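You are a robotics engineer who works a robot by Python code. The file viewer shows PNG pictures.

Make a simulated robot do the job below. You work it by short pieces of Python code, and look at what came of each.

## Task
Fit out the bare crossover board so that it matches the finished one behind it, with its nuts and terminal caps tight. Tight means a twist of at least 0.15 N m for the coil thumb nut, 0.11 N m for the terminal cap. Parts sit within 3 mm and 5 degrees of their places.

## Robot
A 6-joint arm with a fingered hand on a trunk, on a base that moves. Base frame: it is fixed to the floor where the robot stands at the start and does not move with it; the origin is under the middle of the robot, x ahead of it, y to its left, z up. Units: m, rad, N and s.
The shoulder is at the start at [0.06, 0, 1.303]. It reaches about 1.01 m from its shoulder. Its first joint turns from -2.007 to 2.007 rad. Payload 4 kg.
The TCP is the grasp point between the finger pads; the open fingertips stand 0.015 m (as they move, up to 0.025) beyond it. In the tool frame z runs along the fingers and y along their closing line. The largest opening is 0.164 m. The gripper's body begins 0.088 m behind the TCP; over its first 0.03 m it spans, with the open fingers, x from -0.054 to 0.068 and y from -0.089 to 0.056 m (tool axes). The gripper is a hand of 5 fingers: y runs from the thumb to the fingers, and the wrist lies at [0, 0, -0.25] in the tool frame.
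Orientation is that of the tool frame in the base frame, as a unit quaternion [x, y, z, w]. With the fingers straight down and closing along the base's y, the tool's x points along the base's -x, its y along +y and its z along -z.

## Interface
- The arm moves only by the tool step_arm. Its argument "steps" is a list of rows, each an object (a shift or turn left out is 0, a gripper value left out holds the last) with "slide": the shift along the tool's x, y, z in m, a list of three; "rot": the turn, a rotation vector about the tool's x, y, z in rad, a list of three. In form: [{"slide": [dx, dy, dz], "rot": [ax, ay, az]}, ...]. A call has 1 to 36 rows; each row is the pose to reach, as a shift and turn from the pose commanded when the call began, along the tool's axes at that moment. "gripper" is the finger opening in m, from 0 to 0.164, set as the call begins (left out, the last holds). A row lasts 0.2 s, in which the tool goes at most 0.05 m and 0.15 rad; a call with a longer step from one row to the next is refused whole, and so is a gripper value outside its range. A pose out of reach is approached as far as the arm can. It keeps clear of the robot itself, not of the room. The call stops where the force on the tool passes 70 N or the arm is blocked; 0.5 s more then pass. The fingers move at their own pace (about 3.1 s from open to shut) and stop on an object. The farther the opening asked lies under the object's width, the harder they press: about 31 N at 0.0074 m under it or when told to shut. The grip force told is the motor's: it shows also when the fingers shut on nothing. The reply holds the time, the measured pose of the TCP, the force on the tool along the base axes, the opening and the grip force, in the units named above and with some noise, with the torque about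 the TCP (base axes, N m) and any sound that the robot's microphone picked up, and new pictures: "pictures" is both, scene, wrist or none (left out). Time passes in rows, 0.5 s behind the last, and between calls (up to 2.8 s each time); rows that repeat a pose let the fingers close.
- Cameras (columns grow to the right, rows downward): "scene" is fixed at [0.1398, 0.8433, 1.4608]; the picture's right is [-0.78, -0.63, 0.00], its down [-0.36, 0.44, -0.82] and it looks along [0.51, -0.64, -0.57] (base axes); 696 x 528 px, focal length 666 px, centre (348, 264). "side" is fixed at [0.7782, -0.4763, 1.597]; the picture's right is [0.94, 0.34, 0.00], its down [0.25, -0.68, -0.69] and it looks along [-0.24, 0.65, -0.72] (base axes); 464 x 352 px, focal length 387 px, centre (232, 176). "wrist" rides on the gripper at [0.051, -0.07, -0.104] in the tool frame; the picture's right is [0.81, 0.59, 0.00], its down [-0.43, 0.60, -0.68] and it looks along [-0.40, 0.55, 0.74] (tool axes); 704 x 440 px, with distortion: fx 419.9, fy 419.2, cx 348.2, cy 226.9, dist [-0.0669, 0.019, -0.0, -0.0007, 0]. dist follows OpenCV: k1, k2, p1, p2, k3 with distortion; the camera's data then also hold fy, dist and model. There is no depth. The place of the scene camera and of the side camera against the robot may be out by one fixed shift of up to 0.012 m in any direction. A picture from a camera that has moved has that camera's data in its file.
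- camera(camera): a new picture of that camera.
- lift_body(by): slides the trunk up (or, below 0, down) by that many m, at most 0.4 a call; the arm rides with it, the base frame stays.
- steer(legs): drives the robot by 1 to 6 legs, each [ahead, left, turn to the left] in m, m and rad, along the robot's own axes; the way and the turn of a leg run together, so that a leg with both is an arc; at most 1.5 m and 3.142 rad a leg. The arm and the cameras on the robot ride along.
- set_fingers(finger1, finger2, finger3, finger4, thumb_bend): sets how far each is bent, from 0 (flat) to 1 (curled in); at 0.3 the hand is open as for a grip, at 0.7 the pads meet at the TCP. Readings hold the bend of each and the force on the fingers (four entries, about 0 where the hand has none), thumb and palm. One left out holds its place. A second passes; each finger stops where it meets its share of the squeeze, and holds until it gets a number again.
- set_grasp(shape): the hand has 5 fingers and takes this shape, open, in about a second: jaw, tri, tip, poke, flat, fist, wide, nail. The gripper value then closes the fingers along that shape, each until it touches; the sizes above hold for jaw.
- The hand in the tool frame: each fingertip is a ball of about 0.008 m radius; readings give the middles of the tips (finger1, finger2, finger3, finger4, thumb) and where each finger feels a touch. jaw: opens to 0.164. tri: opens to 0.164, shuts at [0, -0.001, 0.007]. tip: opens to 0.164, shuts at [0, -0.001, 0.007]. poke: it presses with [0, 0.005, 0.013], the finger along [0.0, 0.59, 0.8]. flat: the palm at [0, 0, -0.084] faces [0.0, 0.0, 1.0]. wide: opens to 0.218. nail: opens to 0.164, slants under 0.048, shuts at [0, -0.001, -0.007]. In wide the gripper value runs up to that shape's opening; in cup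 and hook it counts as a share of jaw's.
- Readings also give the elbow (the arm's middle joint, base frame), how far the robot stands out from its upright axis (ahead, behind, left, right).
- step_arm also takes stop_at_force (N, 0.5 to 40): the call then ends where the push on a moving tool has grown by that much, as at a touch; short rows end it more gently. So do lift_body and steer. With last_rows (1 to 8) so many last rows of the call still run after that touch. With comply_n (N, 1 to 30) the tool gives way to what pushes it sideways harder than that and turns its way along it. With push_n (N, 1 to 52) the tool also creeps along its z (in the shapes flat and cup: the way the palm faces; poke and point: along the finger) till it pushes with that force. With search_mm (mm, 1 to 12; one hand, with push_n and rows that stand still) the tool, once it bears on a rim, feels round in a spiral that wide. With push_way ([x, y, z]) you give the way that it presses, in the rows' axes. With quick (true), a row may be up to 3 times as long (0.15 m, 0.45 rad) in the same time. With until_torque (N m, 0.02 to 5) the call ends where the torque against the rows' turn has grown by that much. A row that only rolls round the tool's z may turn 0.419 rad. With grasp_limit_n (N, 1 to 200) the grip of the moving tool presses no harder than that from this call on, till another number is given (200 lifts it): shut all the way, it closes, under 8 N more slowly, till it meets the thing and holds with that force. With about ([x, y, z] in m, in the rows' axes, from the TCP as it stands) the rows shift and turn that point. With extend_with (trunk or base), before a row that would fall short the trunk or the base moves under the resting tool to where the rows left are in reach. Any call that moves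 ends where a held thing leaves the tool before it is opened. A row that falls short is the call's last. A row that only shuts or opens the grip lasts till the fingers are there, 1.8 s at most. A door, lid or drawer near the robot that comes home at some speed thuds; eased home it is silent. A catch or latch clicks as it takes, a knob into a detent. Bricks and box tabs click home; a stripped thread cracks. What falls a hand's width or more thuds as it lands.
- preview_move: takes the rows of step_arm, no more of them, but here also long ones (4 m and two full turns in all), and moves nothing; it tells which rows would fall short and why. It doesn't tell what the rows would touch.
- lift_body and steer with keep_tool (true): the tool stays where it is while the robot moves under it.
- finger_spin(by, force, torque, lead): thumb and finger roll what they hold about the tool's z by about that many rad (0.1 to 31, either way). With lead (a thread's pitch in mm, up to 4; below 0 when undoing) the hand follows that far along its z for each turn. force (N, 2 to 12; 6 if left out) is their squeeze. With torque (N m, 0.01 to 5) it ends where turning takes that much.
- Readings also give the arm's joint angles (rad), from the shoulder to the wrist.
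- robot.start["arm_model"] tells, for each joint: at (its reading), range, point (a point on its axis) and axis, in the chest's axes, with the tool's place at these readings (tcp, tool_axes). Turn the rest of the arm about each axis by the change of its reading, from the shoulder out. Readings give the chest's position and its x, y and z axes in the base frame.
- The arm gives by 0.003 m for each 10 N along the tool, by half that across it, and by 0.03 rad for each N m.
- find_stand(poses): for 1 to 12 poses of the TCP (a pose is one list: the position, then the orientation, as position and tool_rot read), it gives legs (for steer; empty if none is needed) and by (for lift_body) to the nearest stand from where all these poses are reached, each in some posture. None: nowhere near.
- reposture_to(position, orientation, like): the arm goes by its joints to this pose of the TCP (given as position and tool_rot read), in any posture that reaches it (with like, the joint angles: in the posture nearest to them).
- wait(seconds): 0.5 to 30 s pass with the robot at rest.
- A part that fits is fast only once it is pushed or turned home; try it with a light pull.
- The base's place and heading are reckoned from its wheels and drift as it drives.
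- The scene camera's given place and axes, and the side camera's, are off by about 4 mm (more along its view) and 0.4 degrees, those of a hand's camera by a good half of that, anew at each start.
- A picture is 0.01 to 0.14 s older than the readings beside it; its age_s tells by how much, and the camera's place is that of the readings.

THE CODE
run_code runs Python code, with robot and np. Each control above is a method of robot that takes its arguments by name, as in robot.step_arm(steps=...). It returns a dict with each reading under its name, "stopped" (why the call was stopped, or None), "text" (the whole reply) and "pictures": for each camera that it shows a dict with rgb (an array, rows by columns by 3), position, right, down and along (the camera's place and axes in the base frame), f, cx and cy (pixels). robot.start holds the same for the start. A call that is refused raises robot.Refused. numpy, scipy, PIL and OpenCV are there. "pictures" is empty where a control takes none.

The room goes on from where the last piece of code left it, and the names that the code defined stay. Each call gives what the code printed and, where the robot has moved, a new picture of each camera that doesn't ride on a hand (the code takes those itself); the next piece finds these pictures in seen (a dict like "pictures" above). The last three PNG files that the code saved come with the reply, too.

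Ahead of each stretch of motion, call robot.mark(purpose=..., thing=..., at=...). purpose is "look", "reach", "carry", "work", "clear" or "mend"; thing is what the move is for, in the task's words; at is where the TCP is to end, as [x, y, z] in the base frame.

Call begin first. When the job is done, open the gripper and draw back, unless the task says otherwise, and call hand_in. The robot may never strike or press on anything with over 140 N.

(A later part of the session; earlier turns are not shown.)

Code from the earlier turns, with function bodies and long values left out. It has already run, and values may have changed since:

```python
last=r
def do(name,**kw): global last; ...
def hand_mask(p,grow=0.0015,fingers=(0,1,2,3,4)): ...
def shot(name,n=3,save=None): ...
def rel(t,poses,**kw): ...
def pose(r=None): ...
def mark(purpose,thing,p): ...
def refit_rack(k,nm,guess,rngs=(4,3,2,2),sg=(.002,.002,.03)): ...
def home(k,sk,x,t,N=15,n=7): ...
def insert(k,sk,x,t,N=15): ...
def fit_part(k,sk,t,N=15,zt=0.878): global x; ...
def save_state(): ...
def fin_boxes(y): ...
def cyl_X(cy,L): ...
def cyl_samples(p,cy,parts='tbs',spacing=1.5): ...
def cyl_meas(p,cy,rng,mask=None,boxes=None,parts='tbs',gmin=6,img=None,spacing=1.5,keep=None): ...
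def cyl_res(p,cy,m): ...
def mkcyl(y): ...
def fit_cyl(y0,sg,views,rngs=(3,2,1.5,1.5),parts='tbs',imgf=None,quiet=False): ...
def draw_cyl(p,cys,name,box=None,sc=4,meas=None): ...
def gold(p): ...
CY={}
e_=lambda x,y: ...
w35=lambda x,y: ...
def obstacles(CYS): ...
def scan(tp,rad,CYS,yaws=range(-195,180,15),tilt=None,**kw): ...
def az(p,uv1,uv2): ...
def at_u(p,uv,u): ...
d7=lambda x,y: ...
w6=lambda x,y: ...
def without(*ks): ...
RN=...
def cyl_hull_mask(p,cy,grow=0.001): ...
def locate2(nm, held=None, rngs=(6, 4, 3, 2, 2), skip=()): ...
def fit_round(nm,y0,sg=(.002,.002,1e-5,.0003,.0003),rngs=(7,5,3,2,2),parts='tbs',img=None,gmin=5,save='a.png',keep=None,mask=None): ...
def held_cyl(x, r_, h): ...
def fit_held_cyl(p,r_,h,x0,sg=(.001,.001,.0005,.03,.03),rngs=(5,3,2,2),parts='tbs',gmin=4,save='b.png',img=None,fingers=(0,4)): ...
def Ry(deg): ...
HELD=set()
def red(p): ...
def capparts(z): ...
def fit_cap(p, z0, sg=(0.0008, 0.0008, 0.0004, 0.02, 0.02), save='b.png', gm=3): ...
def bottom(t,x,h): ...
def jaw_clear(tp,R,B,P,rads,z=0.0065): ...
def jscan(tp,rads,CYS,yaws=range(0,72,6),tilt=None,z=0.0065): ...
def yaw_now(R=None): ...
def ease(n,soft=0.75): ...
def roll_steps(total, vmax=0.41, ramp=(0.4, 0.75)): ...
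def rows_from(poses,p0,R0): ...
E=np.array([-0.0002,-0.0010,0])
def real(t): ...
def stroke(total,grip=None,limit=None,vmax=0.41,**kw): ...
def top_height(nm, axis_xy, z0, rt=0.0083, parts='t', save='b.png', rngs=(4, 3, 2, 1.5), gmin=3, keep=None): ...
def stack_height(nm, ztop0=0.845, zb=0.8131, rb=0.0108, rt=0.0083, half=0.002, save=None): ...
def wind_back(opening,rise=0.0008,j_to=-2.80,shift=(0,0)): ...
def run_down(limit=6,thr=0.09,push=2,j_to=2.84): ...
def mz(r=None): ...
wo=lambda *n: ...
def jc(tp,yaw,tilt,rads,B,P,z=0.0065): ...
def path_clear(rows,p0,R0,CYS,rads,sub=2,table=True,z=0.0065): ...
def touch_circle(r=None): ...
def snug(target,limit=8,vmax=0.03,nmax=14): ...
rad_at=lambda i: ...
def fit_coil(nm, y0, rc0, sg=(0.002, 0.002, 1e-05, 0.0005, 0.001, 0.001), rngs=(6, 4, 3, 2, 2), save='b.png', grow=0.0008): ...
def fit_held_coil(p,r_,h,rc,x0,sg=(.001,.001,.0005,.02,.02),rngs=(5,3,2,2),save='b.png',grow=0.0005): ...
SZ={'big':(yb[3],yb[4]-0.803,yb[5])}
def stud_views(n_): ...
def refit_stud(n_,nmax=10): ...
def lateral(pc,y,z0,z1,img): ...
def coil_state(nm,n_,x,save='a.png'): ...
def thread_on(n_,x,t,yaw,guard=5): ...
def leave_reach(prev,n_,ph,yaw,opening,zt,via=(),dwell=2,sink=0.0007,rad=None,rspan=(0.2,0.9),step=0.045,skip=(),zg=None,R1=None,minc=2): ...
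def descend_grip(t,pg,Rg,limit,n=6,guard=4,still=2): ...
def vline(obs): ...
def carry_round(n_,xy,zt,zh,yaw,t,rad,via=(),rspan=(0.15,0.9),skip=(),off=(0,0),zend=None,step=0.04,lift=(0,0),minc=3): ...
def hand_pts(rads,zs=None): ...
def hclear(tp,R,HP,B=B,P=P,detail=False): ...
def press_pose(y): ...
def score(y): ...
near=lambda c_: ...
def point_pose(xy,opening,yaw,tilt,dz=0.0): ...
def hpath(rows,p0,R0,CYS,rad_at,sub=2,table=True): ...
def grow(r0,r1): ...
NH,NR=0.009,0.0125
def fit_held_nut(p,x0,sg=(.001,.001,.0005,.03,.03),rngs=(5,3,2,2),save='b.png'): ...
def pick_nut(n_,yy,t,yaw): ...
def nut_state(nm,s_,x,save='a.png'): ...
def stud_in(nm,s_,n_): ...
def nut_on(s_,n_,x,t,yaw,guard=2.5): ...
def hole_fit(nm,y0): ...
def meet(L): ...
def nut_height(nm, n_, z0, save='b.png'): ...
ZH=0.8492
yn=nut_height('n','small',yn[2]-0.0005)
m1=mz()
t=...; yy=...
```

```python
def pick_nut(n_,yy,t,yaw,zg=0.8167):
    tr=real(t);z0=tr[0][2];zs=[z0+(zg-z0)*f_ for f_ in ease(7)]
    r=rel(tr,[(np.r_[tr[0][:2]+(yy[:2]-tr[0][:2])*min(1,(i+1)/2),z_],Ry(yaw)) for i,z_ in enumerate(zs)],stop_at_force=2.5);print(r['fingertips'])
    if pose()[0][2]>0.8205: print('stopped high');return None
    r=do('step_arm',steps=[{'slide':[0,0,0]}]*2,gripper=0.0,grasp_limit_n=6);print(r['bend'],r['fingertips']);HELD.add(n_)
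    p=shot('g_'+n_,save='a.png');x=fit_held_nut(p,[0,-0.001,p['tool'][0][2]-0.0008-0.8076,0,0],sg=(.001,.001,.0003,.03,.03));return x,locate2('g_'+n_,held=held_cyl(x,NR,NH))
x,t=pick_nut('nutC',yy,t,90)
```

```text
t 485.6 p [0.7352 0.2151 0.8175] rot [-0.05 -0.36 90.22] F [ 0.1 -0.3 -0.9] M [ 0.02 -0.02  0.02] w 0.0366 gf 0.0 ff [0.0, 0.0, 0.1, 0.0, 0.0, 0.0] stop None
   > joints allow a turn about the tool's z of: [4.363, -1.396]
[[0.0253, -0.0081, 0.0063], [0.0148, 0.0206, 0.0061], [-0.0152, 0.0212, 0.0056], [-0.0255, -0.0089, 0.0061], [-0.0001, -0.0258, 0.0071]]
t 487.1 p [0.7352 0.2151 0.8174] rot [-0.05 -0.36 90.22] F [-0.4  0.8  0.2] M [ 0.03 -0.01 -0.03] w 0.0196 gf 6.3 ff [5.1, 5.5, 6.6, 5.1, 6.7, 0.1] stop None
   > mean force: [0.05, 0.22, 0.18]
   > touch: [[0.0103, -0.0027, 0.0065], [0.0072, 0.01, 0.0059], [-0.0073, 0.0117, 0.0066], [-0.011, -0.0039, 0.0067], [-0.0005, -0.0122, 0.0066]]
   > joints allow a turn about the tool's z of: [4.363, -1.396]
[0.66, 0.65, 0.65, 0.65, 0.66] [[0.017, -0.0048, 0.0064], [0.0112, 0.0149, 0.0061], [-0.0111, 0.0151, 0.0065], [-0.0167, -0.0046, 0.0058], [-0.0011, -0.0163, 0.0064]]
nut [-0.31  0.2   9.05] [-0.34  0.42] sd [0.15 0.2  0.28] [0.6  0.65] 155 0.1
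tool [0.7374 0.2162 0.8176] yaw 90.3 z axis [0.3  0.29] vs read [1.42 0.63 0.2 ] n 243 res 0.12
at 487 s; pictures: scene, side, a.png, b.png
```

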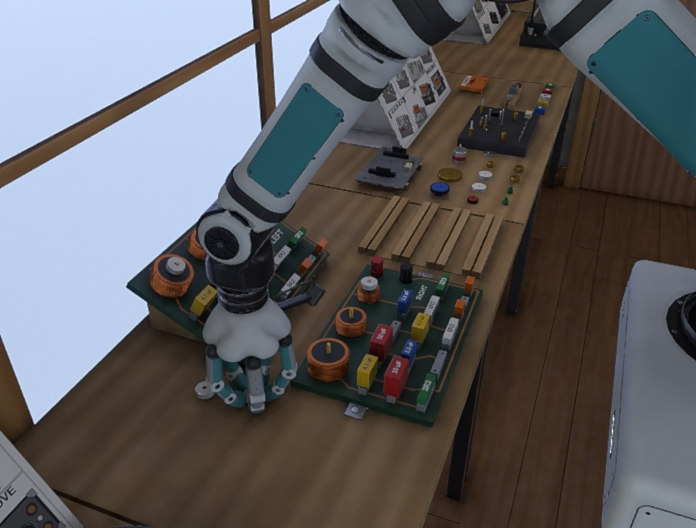

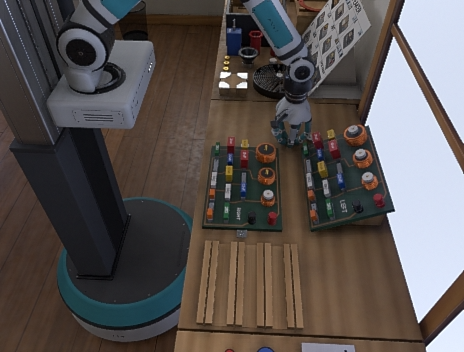

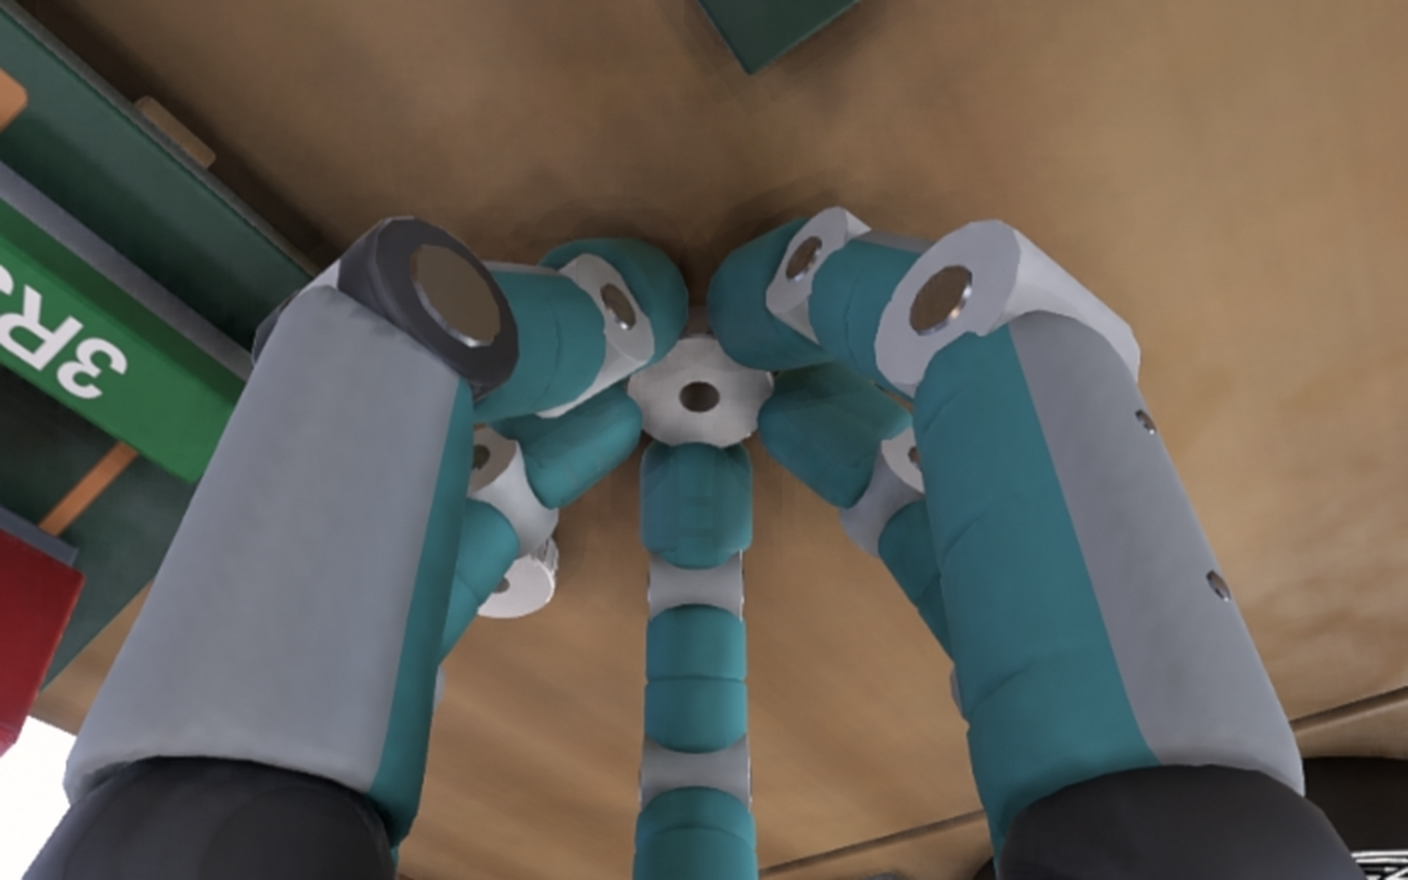

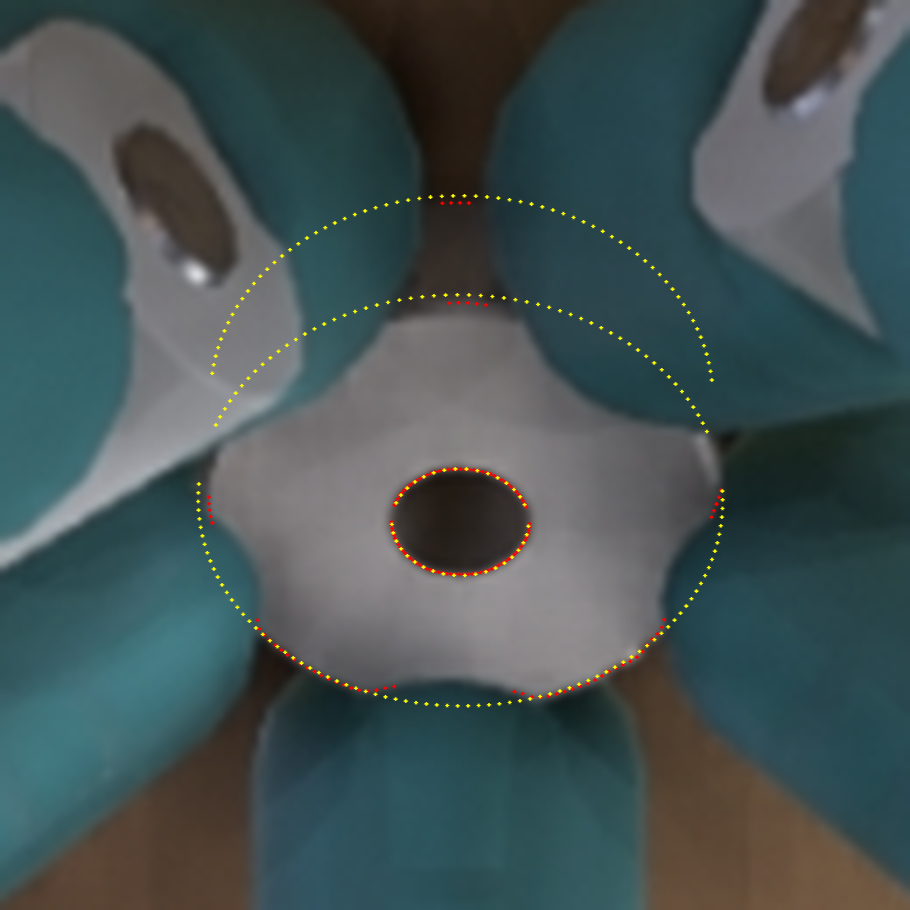

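```python
print(touch_circle())
r=carry_round('nutC',CY['stud2'][:2],0.888,0.875,145,t,0.018,off=(x[:2]-E[:2]),zend=0.856,rspan=(0.2,0.92),step=0.035)
x,t,b=nut_state('s_nutC','stud2',x);print(touch_circle())
sx=stud_in('s_nutC','stud2','mid')
yc=fit_coil('s_nutC',CY['mid'],SZ['mid'][2],sg=(.002,.002,1e-5,1e-4,1e-4,1e-4),rngs=(3,2,2),save='c.png',grow=0.0005)
```

```text
(array([-0.0008,  0.0008]), np.float64(0.012168486498180326), np.float64(0.0064600000000000005))
13 rows, clearance (14.6, 'f3', 'stud2', 12)
t 490.2 p [0.6601 0.044  0.8751] rot [  0.03   0.21 144.68] F [-0.1 -0.7  0. ] M [ 0.03  0.01 -0.02] w 0.0192 gf 6.7 ff [4.7, 5.7, 6.5, 4.8, 6.9, 0.1] stop None
   > touch: [[0.0115, -0.0029, 0.006], [0.0069, 0.0108, 0.006], [-0.0082, 0.0114, 0.007], [-0.011, -0.0052, 0.0061], [-0.0001, -0.0116, 0.007]]
   > joints allow a turn about the tool's z of: [5.76, -0.175]
[0.271, 0.496, 0.0, 2.037, -0.003, 0.609, -2.793]
nut [-0.45  0.27  9.27] [0.27 0.79] sd [0.18 0.25 0.35] [0.6  0.63] 161 0.14
tool [0.6578 0.0452 0.8745] yaw 144.6 z axis [-0.17  0.05] vs read [-2.12  0.46 -0.9 ] n 980 res 0.27
nut bottom [0.6577 0.0457 0.8607] off [-3.36 -0.31] axis [0.41 0.75]
(array([-0.0005,  0.0011]), np.float64(0.01253445286602853), np.float64(0.00642))
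round [0.6611 0.0457 0.8364 0.0031 0.8506] moved [-0.  -0.3 -0.   0.  -0. ] 15 0.07
coil [0.6612 0.0464 0.8138 0.0219 0.8366 0.0168] moved [-0.   0.2  0.   0.1 -0.   0. ] 163 0.23
at 490 s; pictures: scene, side, a.png, b.png, c.png
```

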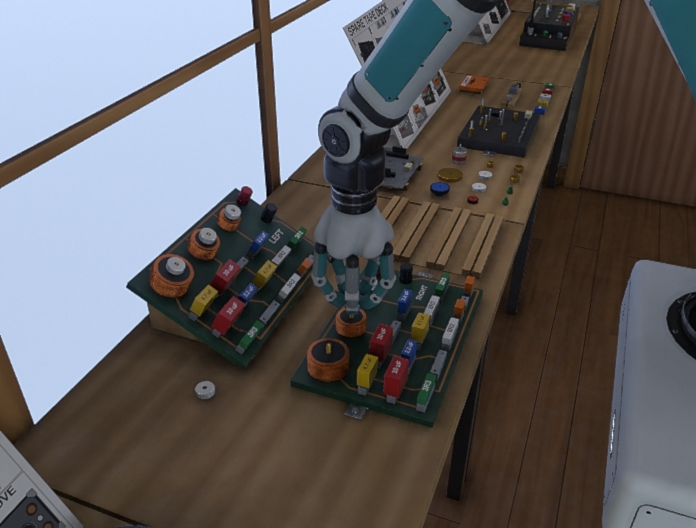

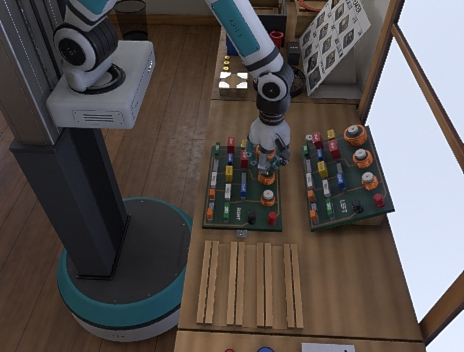

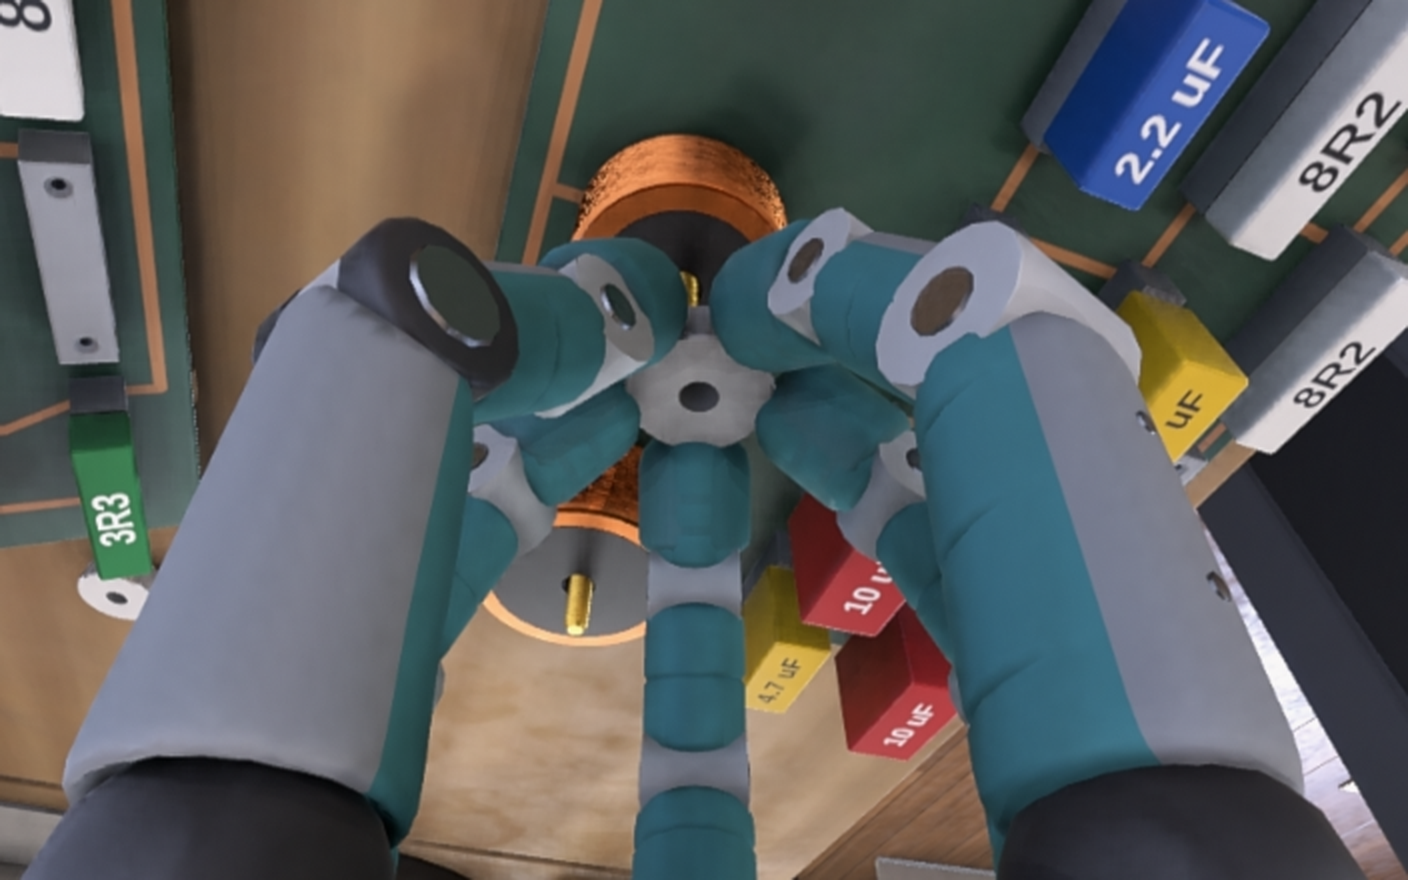

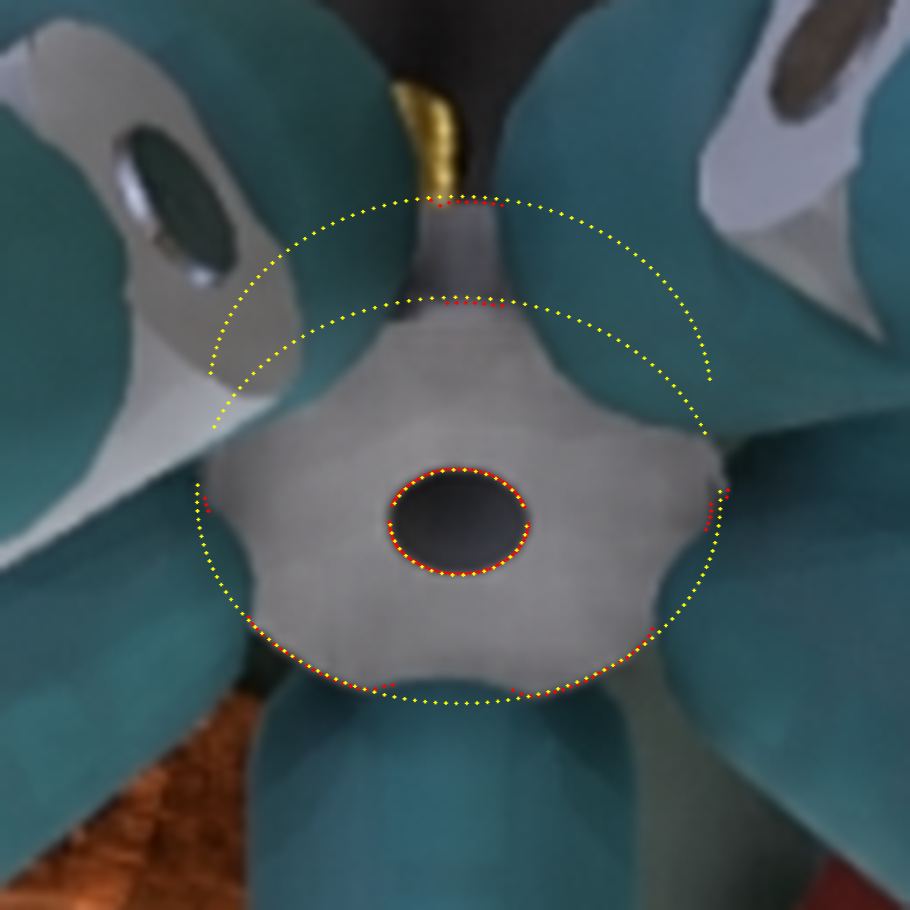

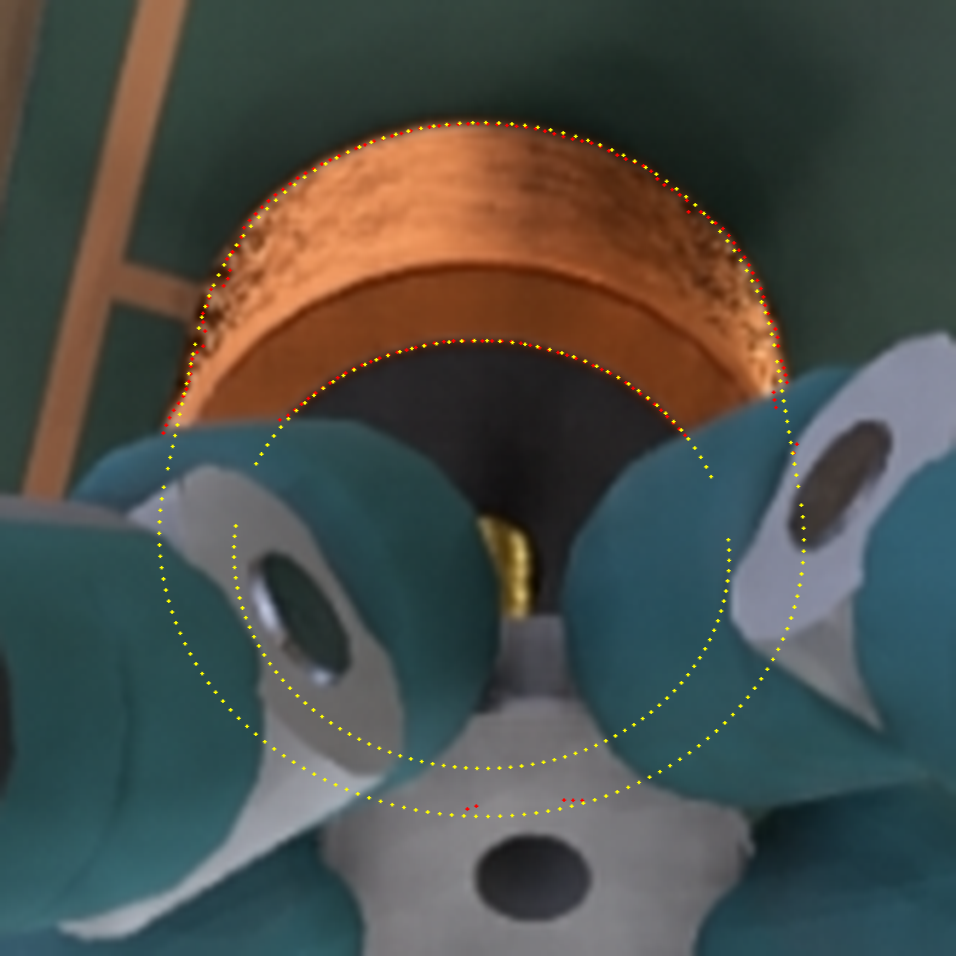

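```python
import inspect
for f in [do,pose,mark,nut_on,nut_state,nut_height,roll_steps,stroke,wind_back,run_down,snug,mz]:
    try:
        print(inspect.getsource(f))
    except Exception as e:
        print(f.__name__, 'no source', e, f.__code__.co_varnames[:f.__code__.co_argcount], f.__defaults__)
print(pose(), x, t)
```

```text
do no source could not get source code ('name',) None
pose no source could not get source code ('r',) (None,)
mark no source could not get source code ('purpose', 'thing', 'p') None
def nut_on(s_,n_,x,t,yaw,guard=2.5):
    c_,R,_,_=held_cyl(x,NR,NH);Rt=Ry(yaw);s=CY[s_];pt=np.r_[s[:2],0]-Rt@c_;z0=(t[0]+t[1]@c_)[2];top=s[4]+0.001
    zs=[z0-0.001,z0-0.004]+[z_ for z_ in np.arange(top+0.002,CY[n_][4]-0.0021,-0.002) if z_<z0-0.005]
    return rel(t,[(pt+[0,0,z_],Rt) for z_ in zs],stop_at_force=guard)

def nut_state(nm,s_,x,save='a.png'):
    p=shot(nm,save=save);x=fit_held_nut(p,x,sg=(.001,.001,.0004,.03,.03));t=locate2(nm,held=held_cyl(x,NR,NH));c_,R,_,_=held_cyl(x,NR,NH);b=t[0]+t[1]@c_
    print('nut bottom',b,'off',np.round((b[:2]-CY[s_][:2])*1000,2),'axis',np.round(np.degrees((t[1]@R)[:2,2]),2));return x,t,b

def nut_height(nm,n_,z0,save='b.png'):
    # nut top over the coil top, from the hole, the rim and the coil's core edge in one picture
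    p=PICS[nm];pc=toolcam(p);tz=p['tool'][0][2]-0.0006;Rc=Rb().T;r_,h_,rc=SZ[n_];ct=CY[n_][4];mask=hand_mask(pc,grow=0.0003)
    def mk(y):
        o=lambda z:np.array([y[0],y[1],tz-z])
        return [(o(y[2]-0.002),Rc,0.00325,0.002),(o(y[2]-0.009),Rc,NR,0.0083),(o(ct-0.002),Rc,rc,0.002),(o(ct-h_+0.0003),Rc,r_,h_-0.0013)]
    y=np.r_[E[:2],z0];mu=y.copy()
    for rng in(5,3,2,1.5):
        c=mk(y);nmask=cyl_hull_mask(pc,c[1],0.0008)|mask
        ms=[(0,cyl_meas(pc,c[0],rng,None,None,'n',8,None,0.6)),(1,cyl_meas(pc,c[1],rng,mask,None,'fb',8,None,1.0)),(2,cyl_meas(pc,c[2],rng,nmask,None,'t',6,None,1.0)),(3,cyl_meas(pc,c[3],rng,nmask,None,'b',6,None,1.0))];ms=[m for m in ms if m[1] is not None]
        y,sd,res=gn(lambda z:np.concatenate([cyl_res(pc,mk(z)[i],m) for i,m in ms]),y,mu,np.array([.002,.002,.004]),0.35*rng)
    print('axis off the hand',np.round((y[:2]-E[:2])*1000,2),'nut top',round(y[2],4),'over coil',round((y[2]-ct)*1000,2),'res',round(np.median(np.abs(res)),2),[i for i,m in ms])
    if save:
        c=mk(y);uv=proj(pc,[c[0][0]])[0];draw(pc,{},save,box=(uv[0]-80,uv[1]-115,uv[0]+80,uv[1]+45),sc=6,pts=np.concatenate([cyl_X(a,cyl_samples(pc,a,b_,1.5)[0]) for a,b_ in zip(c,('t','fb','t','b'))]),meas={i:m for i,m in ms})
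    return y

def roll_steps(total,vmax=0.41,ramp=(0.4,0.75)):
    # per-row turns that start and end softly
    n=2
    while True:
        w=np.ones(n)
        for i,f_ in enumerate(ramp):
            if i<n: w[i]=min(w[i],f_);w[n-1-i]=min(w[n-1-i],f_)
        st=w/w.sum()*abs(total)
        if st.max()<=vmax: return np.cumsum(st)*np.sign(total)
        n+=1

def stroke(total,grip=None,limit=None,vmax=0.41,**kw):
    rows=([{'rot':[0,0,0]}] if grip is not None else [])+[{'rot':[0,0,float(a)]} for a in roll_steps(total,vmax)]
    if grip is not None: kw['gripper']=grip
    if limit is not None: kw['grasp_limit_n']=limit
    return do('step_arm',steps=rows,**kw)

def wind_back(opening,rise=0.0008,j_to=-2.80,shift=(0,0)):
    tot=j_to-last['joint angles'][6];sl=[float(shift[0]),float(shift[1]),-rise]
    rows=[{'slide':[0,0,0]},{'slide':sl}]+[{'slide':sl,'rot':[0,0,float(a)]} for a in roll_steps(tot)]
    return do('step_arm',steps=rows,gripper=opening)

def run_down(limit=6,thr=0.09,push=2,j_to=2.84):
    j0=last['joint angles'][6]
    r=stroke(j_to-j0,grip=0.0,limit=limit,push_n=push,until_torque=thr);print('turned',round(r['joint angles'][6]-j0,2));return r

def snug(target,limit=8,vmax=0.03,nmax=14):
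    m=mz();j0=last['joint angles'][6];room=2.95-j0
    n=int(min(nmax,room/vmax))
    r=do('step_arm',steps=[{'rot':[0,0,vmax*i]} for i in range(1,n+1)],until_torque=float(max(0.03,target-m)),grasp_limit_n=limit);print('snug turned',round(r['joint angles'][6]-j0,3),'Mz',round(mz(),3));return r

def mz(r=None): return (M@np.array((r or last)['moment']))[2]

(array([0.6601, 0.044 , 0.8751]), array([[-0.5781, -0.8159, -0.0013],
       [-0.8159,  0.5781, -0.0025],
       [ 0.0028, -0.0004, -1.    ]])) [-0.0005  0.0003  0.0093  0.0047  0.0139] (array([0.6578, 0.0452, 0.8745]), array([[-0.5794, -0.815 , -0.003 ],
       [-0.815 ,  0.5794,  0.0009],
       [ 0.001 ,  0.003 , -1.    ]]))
at 490 s; pictures: none, as the robot has not moved
```

```python
r=nut_on('stud2','mid',x,t,145)
print(r['stopped'], pose()[0], r['force'] if 'force' in r else r.keys())
x,t,b=nut_state('i','stud2',x)
print(t, CY['stud2'], CY['mid'])
```

```text
t 492.8 p [0.6629 0.0454 0.8556] rot [  0.37   0.27 145.09] F [0.2 0.6 0.7] M [-0.    0.03  0.02] w 0.0188 gf 5.8 ff [4.9, 5.7, 6.6, 5.0, 6.2, 0.0] stop stopped in row 11: the force on the tool changed by as much as was asked; the commanded pose now lies on the row's line, as far along as the tool got
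   > touch: [[0.0116, -0.0026, 0.0052], [0.0068, 0.0113, 0.0071], [-0.0068, 0.0115, 0.0076], [-0.0112, -0.0037, 0.0061], [-0.0006, -0.0127, 0.0069]]
   > joints allow a turn about the tool's z of: [5.76, -0.175]
   > stopped in row 11: the force on the tool changed by as much as was asked; the commanded pose now lies on the row's line, as far along as the tool got
stopped in row 11: the force on the tool changed by as much as was asked; the commanded pose now lies on the row's line, as far along as the tool got [0.6629 0.0454 0.8556] dict_keys(['stopped', 'text', 'clock', 'position', 'tool_rot', 'ft_force', 'moment', 'grip_width', 'gripper_force', 'shape', 'bend', 'finger forces', 'fingertips', 'touch', 'joint angles', 'elbow', "joints allow a turn about the tool's z of", 'trunk travel left (down, up)', 'robot x, y, heading', 'stands out', 'chest position', 'chest axes', 'stopped in row 11', 'pictures'])
nut [-0.33  0.53  9.49] [-0.62 -1.  ] sd [0.17 0.24 0.34] [0.61 0.66] 163 0.16
tool [0.661  0.0462 0.8557] yaw 145.1 z axis [-0.2  -0.09] vs read [-2.35  0.18 -0.42] n 1038 res 0.34
nut bottom [0.6607 0.0468 0.8418] off [-0.35  0.84] axis [ 0.14 -1.09]
(array([0.661 , 0.0462, 0.8557]), array([[-0.5725, -0.8199, -0.0035],
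       [-0.8199,  0.5725, -0.0016],
       [ 0.0033,  0.002 , -1.    ]])) [0.6611 0.046  0.8126 0.0031 0.8506] [0.6612 0.0462 0.8138 0.0219 0.8367]
at 493 s; pictures: scene, side, a.png, b.png
```

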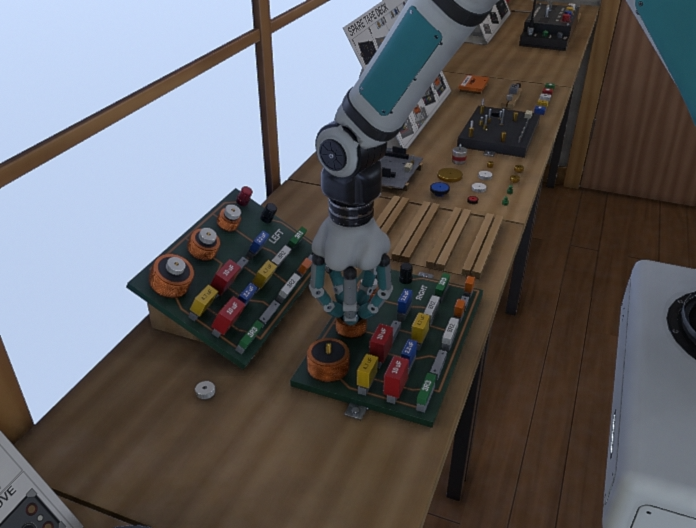

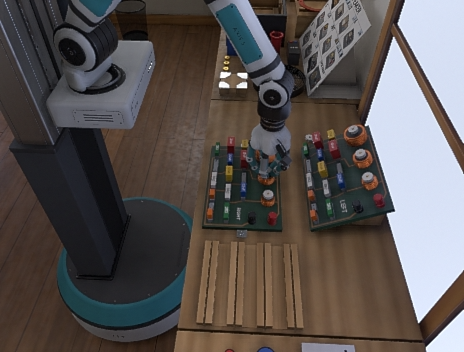

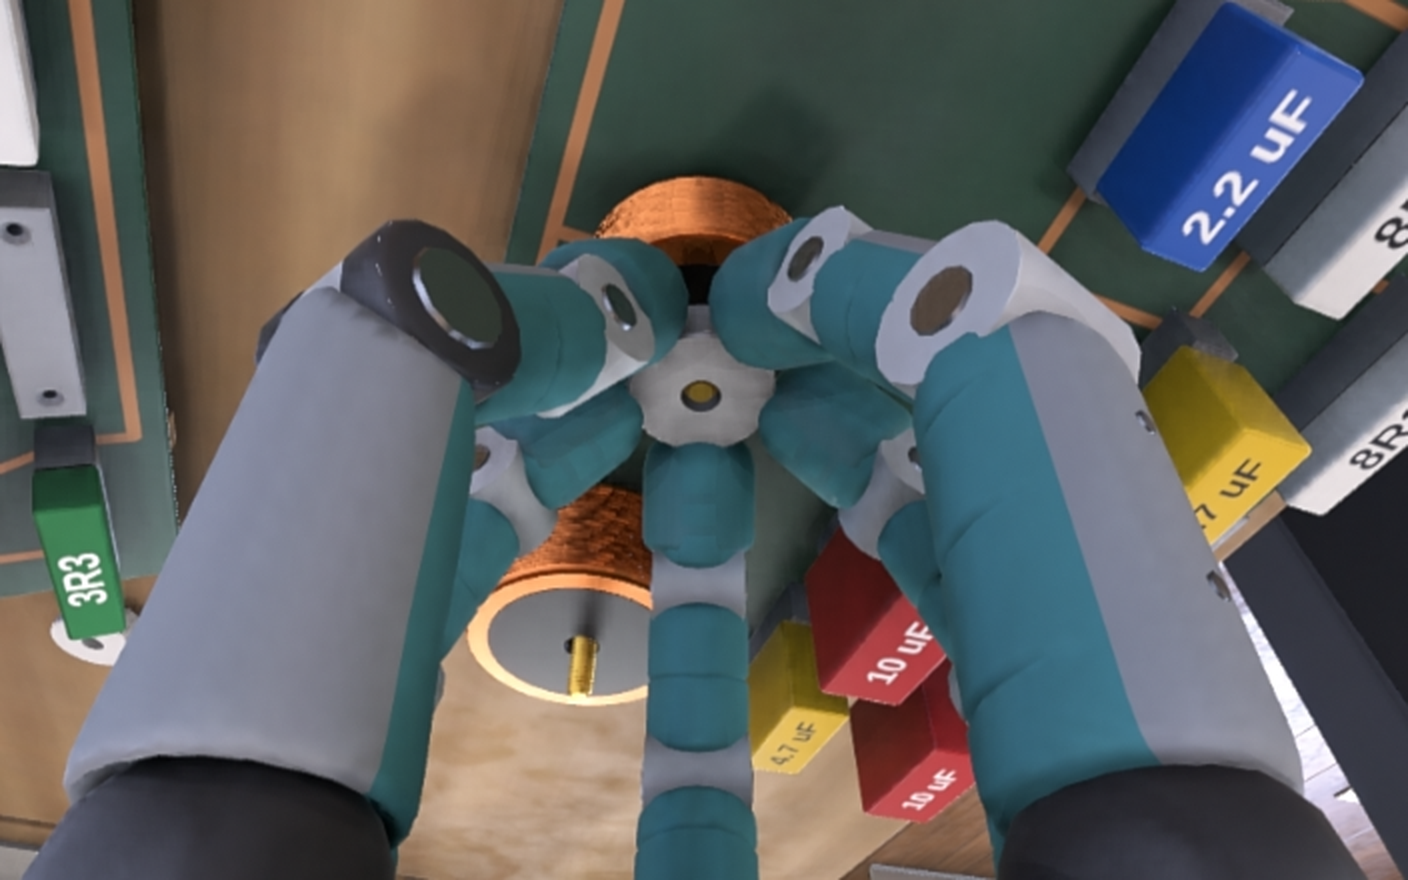

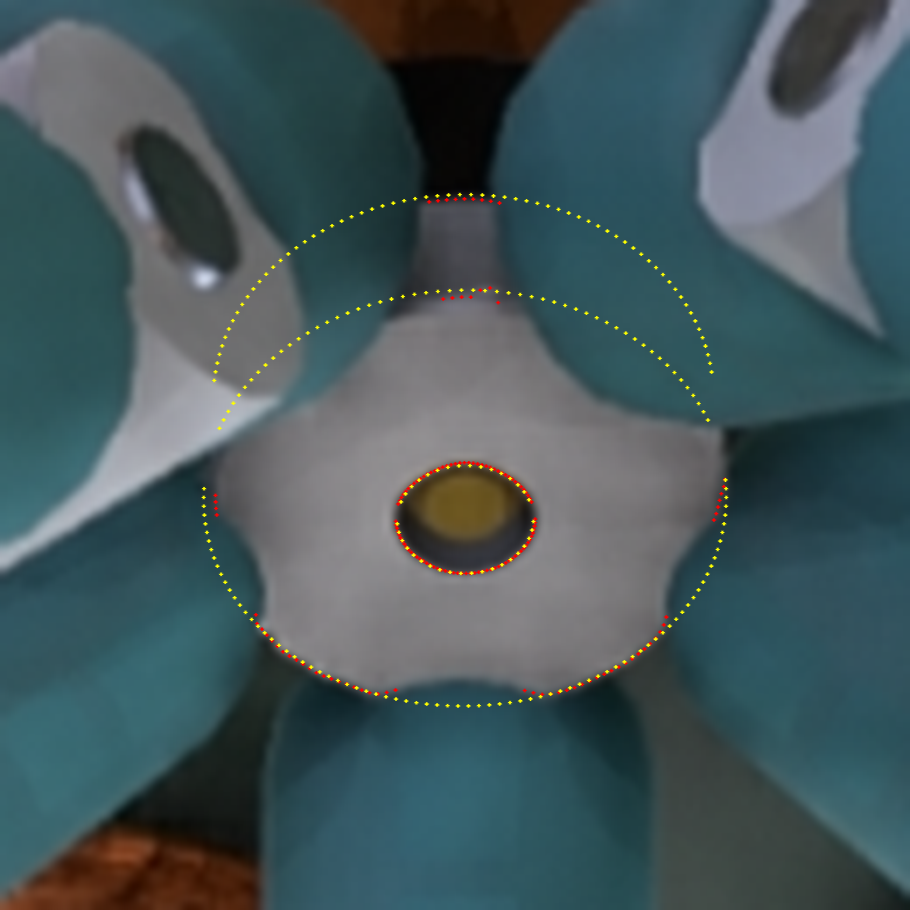

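```python
y=nut_height('i','mid',0.8525)
mark('work',RN['nutC'],np.r_[CY['stud2'][:2],0.853])
j0=last['joint angles'][6]
r=do('step_arm',steps=[{'rot':[0,0,0]}]+[{'rot':[0,0,float(a)]} for a in roll_steps(2.84-j0)],push_n=2.5,until_torque=0.09)
print('turned',r['joint angles'][6]-j0)
p=shot('j',save='a.png');y=nut_height('j','mid',0.852)
```

```text
axis off the hand [-0.26  0.9 ] nut top 0.8513 over coil 14.66 res 0.3 [0, 1, 2, 3]
t 497.9 p [0.6642 0.0454 0.8553] rot [   0.43    0.32 -177.96] F [-1.   1.7  2.3] M [0.   0.   0.02] w 0.0183 gf 5.5 ff [5.0, 5.9, 6.6, 5.2, 6.5, 0.0] stop None
   > touch: [[0.0108, -0.0033, 0.0067], [0.0069, 0.0107, 0.0074], [-0.0066, 0.0114, 0.0072], [-0.0117, -0.0056, 0.0063], [-0.0003, -0.0121, 0.0073]]
   > joints allow a turn about the tool's z of: [0.175, -5.76]
turned 5.619999999999999
axis off the hand [-0.48  0.58] nut top 0.8506 over coil 13.93 res 0.29 [0, 1, 2, 3]
at 498 s; pictures: scene, side, a.png, b.png
```

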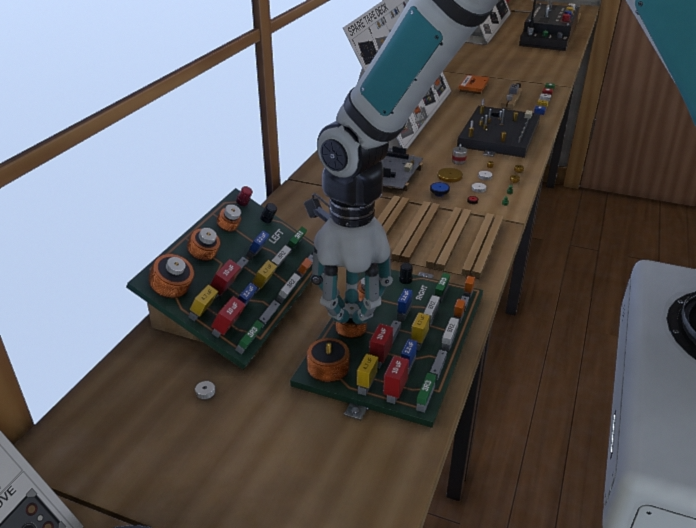

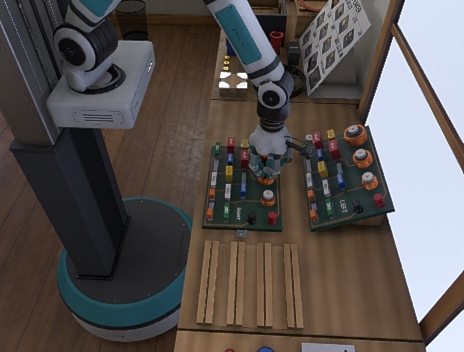

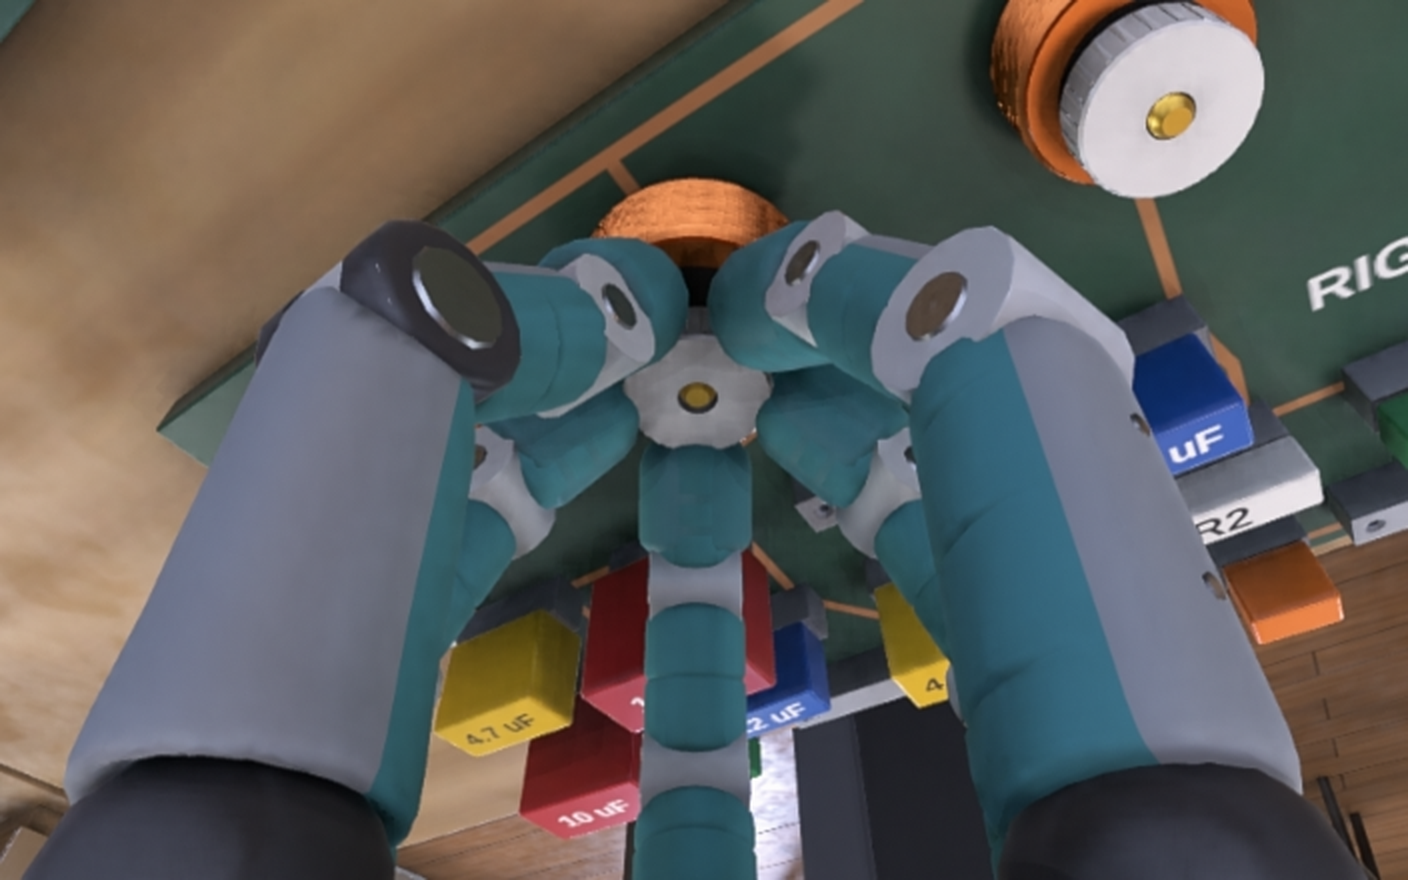

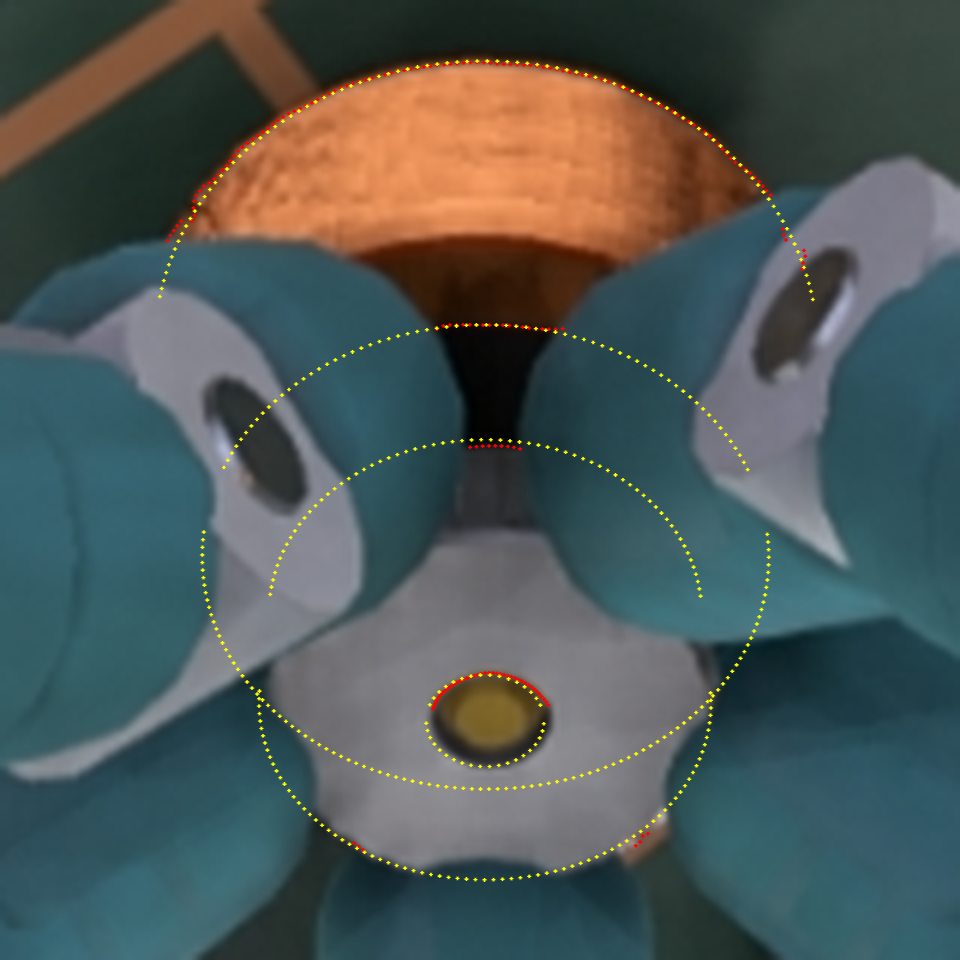

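```python
ZH=0.854
r=wind_back(0.034,rise=float(np.clip(ZH-(pose()[0][2]-0.0012),0,0.004)))
p=shot('j',save='a.png');y=nut_height('j','mid',0.8506)
```

```text
t 502.9 p [0.6622 0.0457 0.8538] rot [  0.24   0.18 144.52] F [ 0.1 -0.4  0. ] M [-0.02  0.03 -0.01] w 0.0345 gf 0.0 ff [0.0, 0.0, 0.0, 0.0, 0.1, 0.1] stop None
   > joints allow a turn about the tool's z of: [5.76, -0.175]
axis off the hand [-0.61  1.52] nut top 0.8505 over coil 13.8 res 0.3 [0, 1, 2, 3]
at 503 s; pictures: scene, side, a.png, b.png
```

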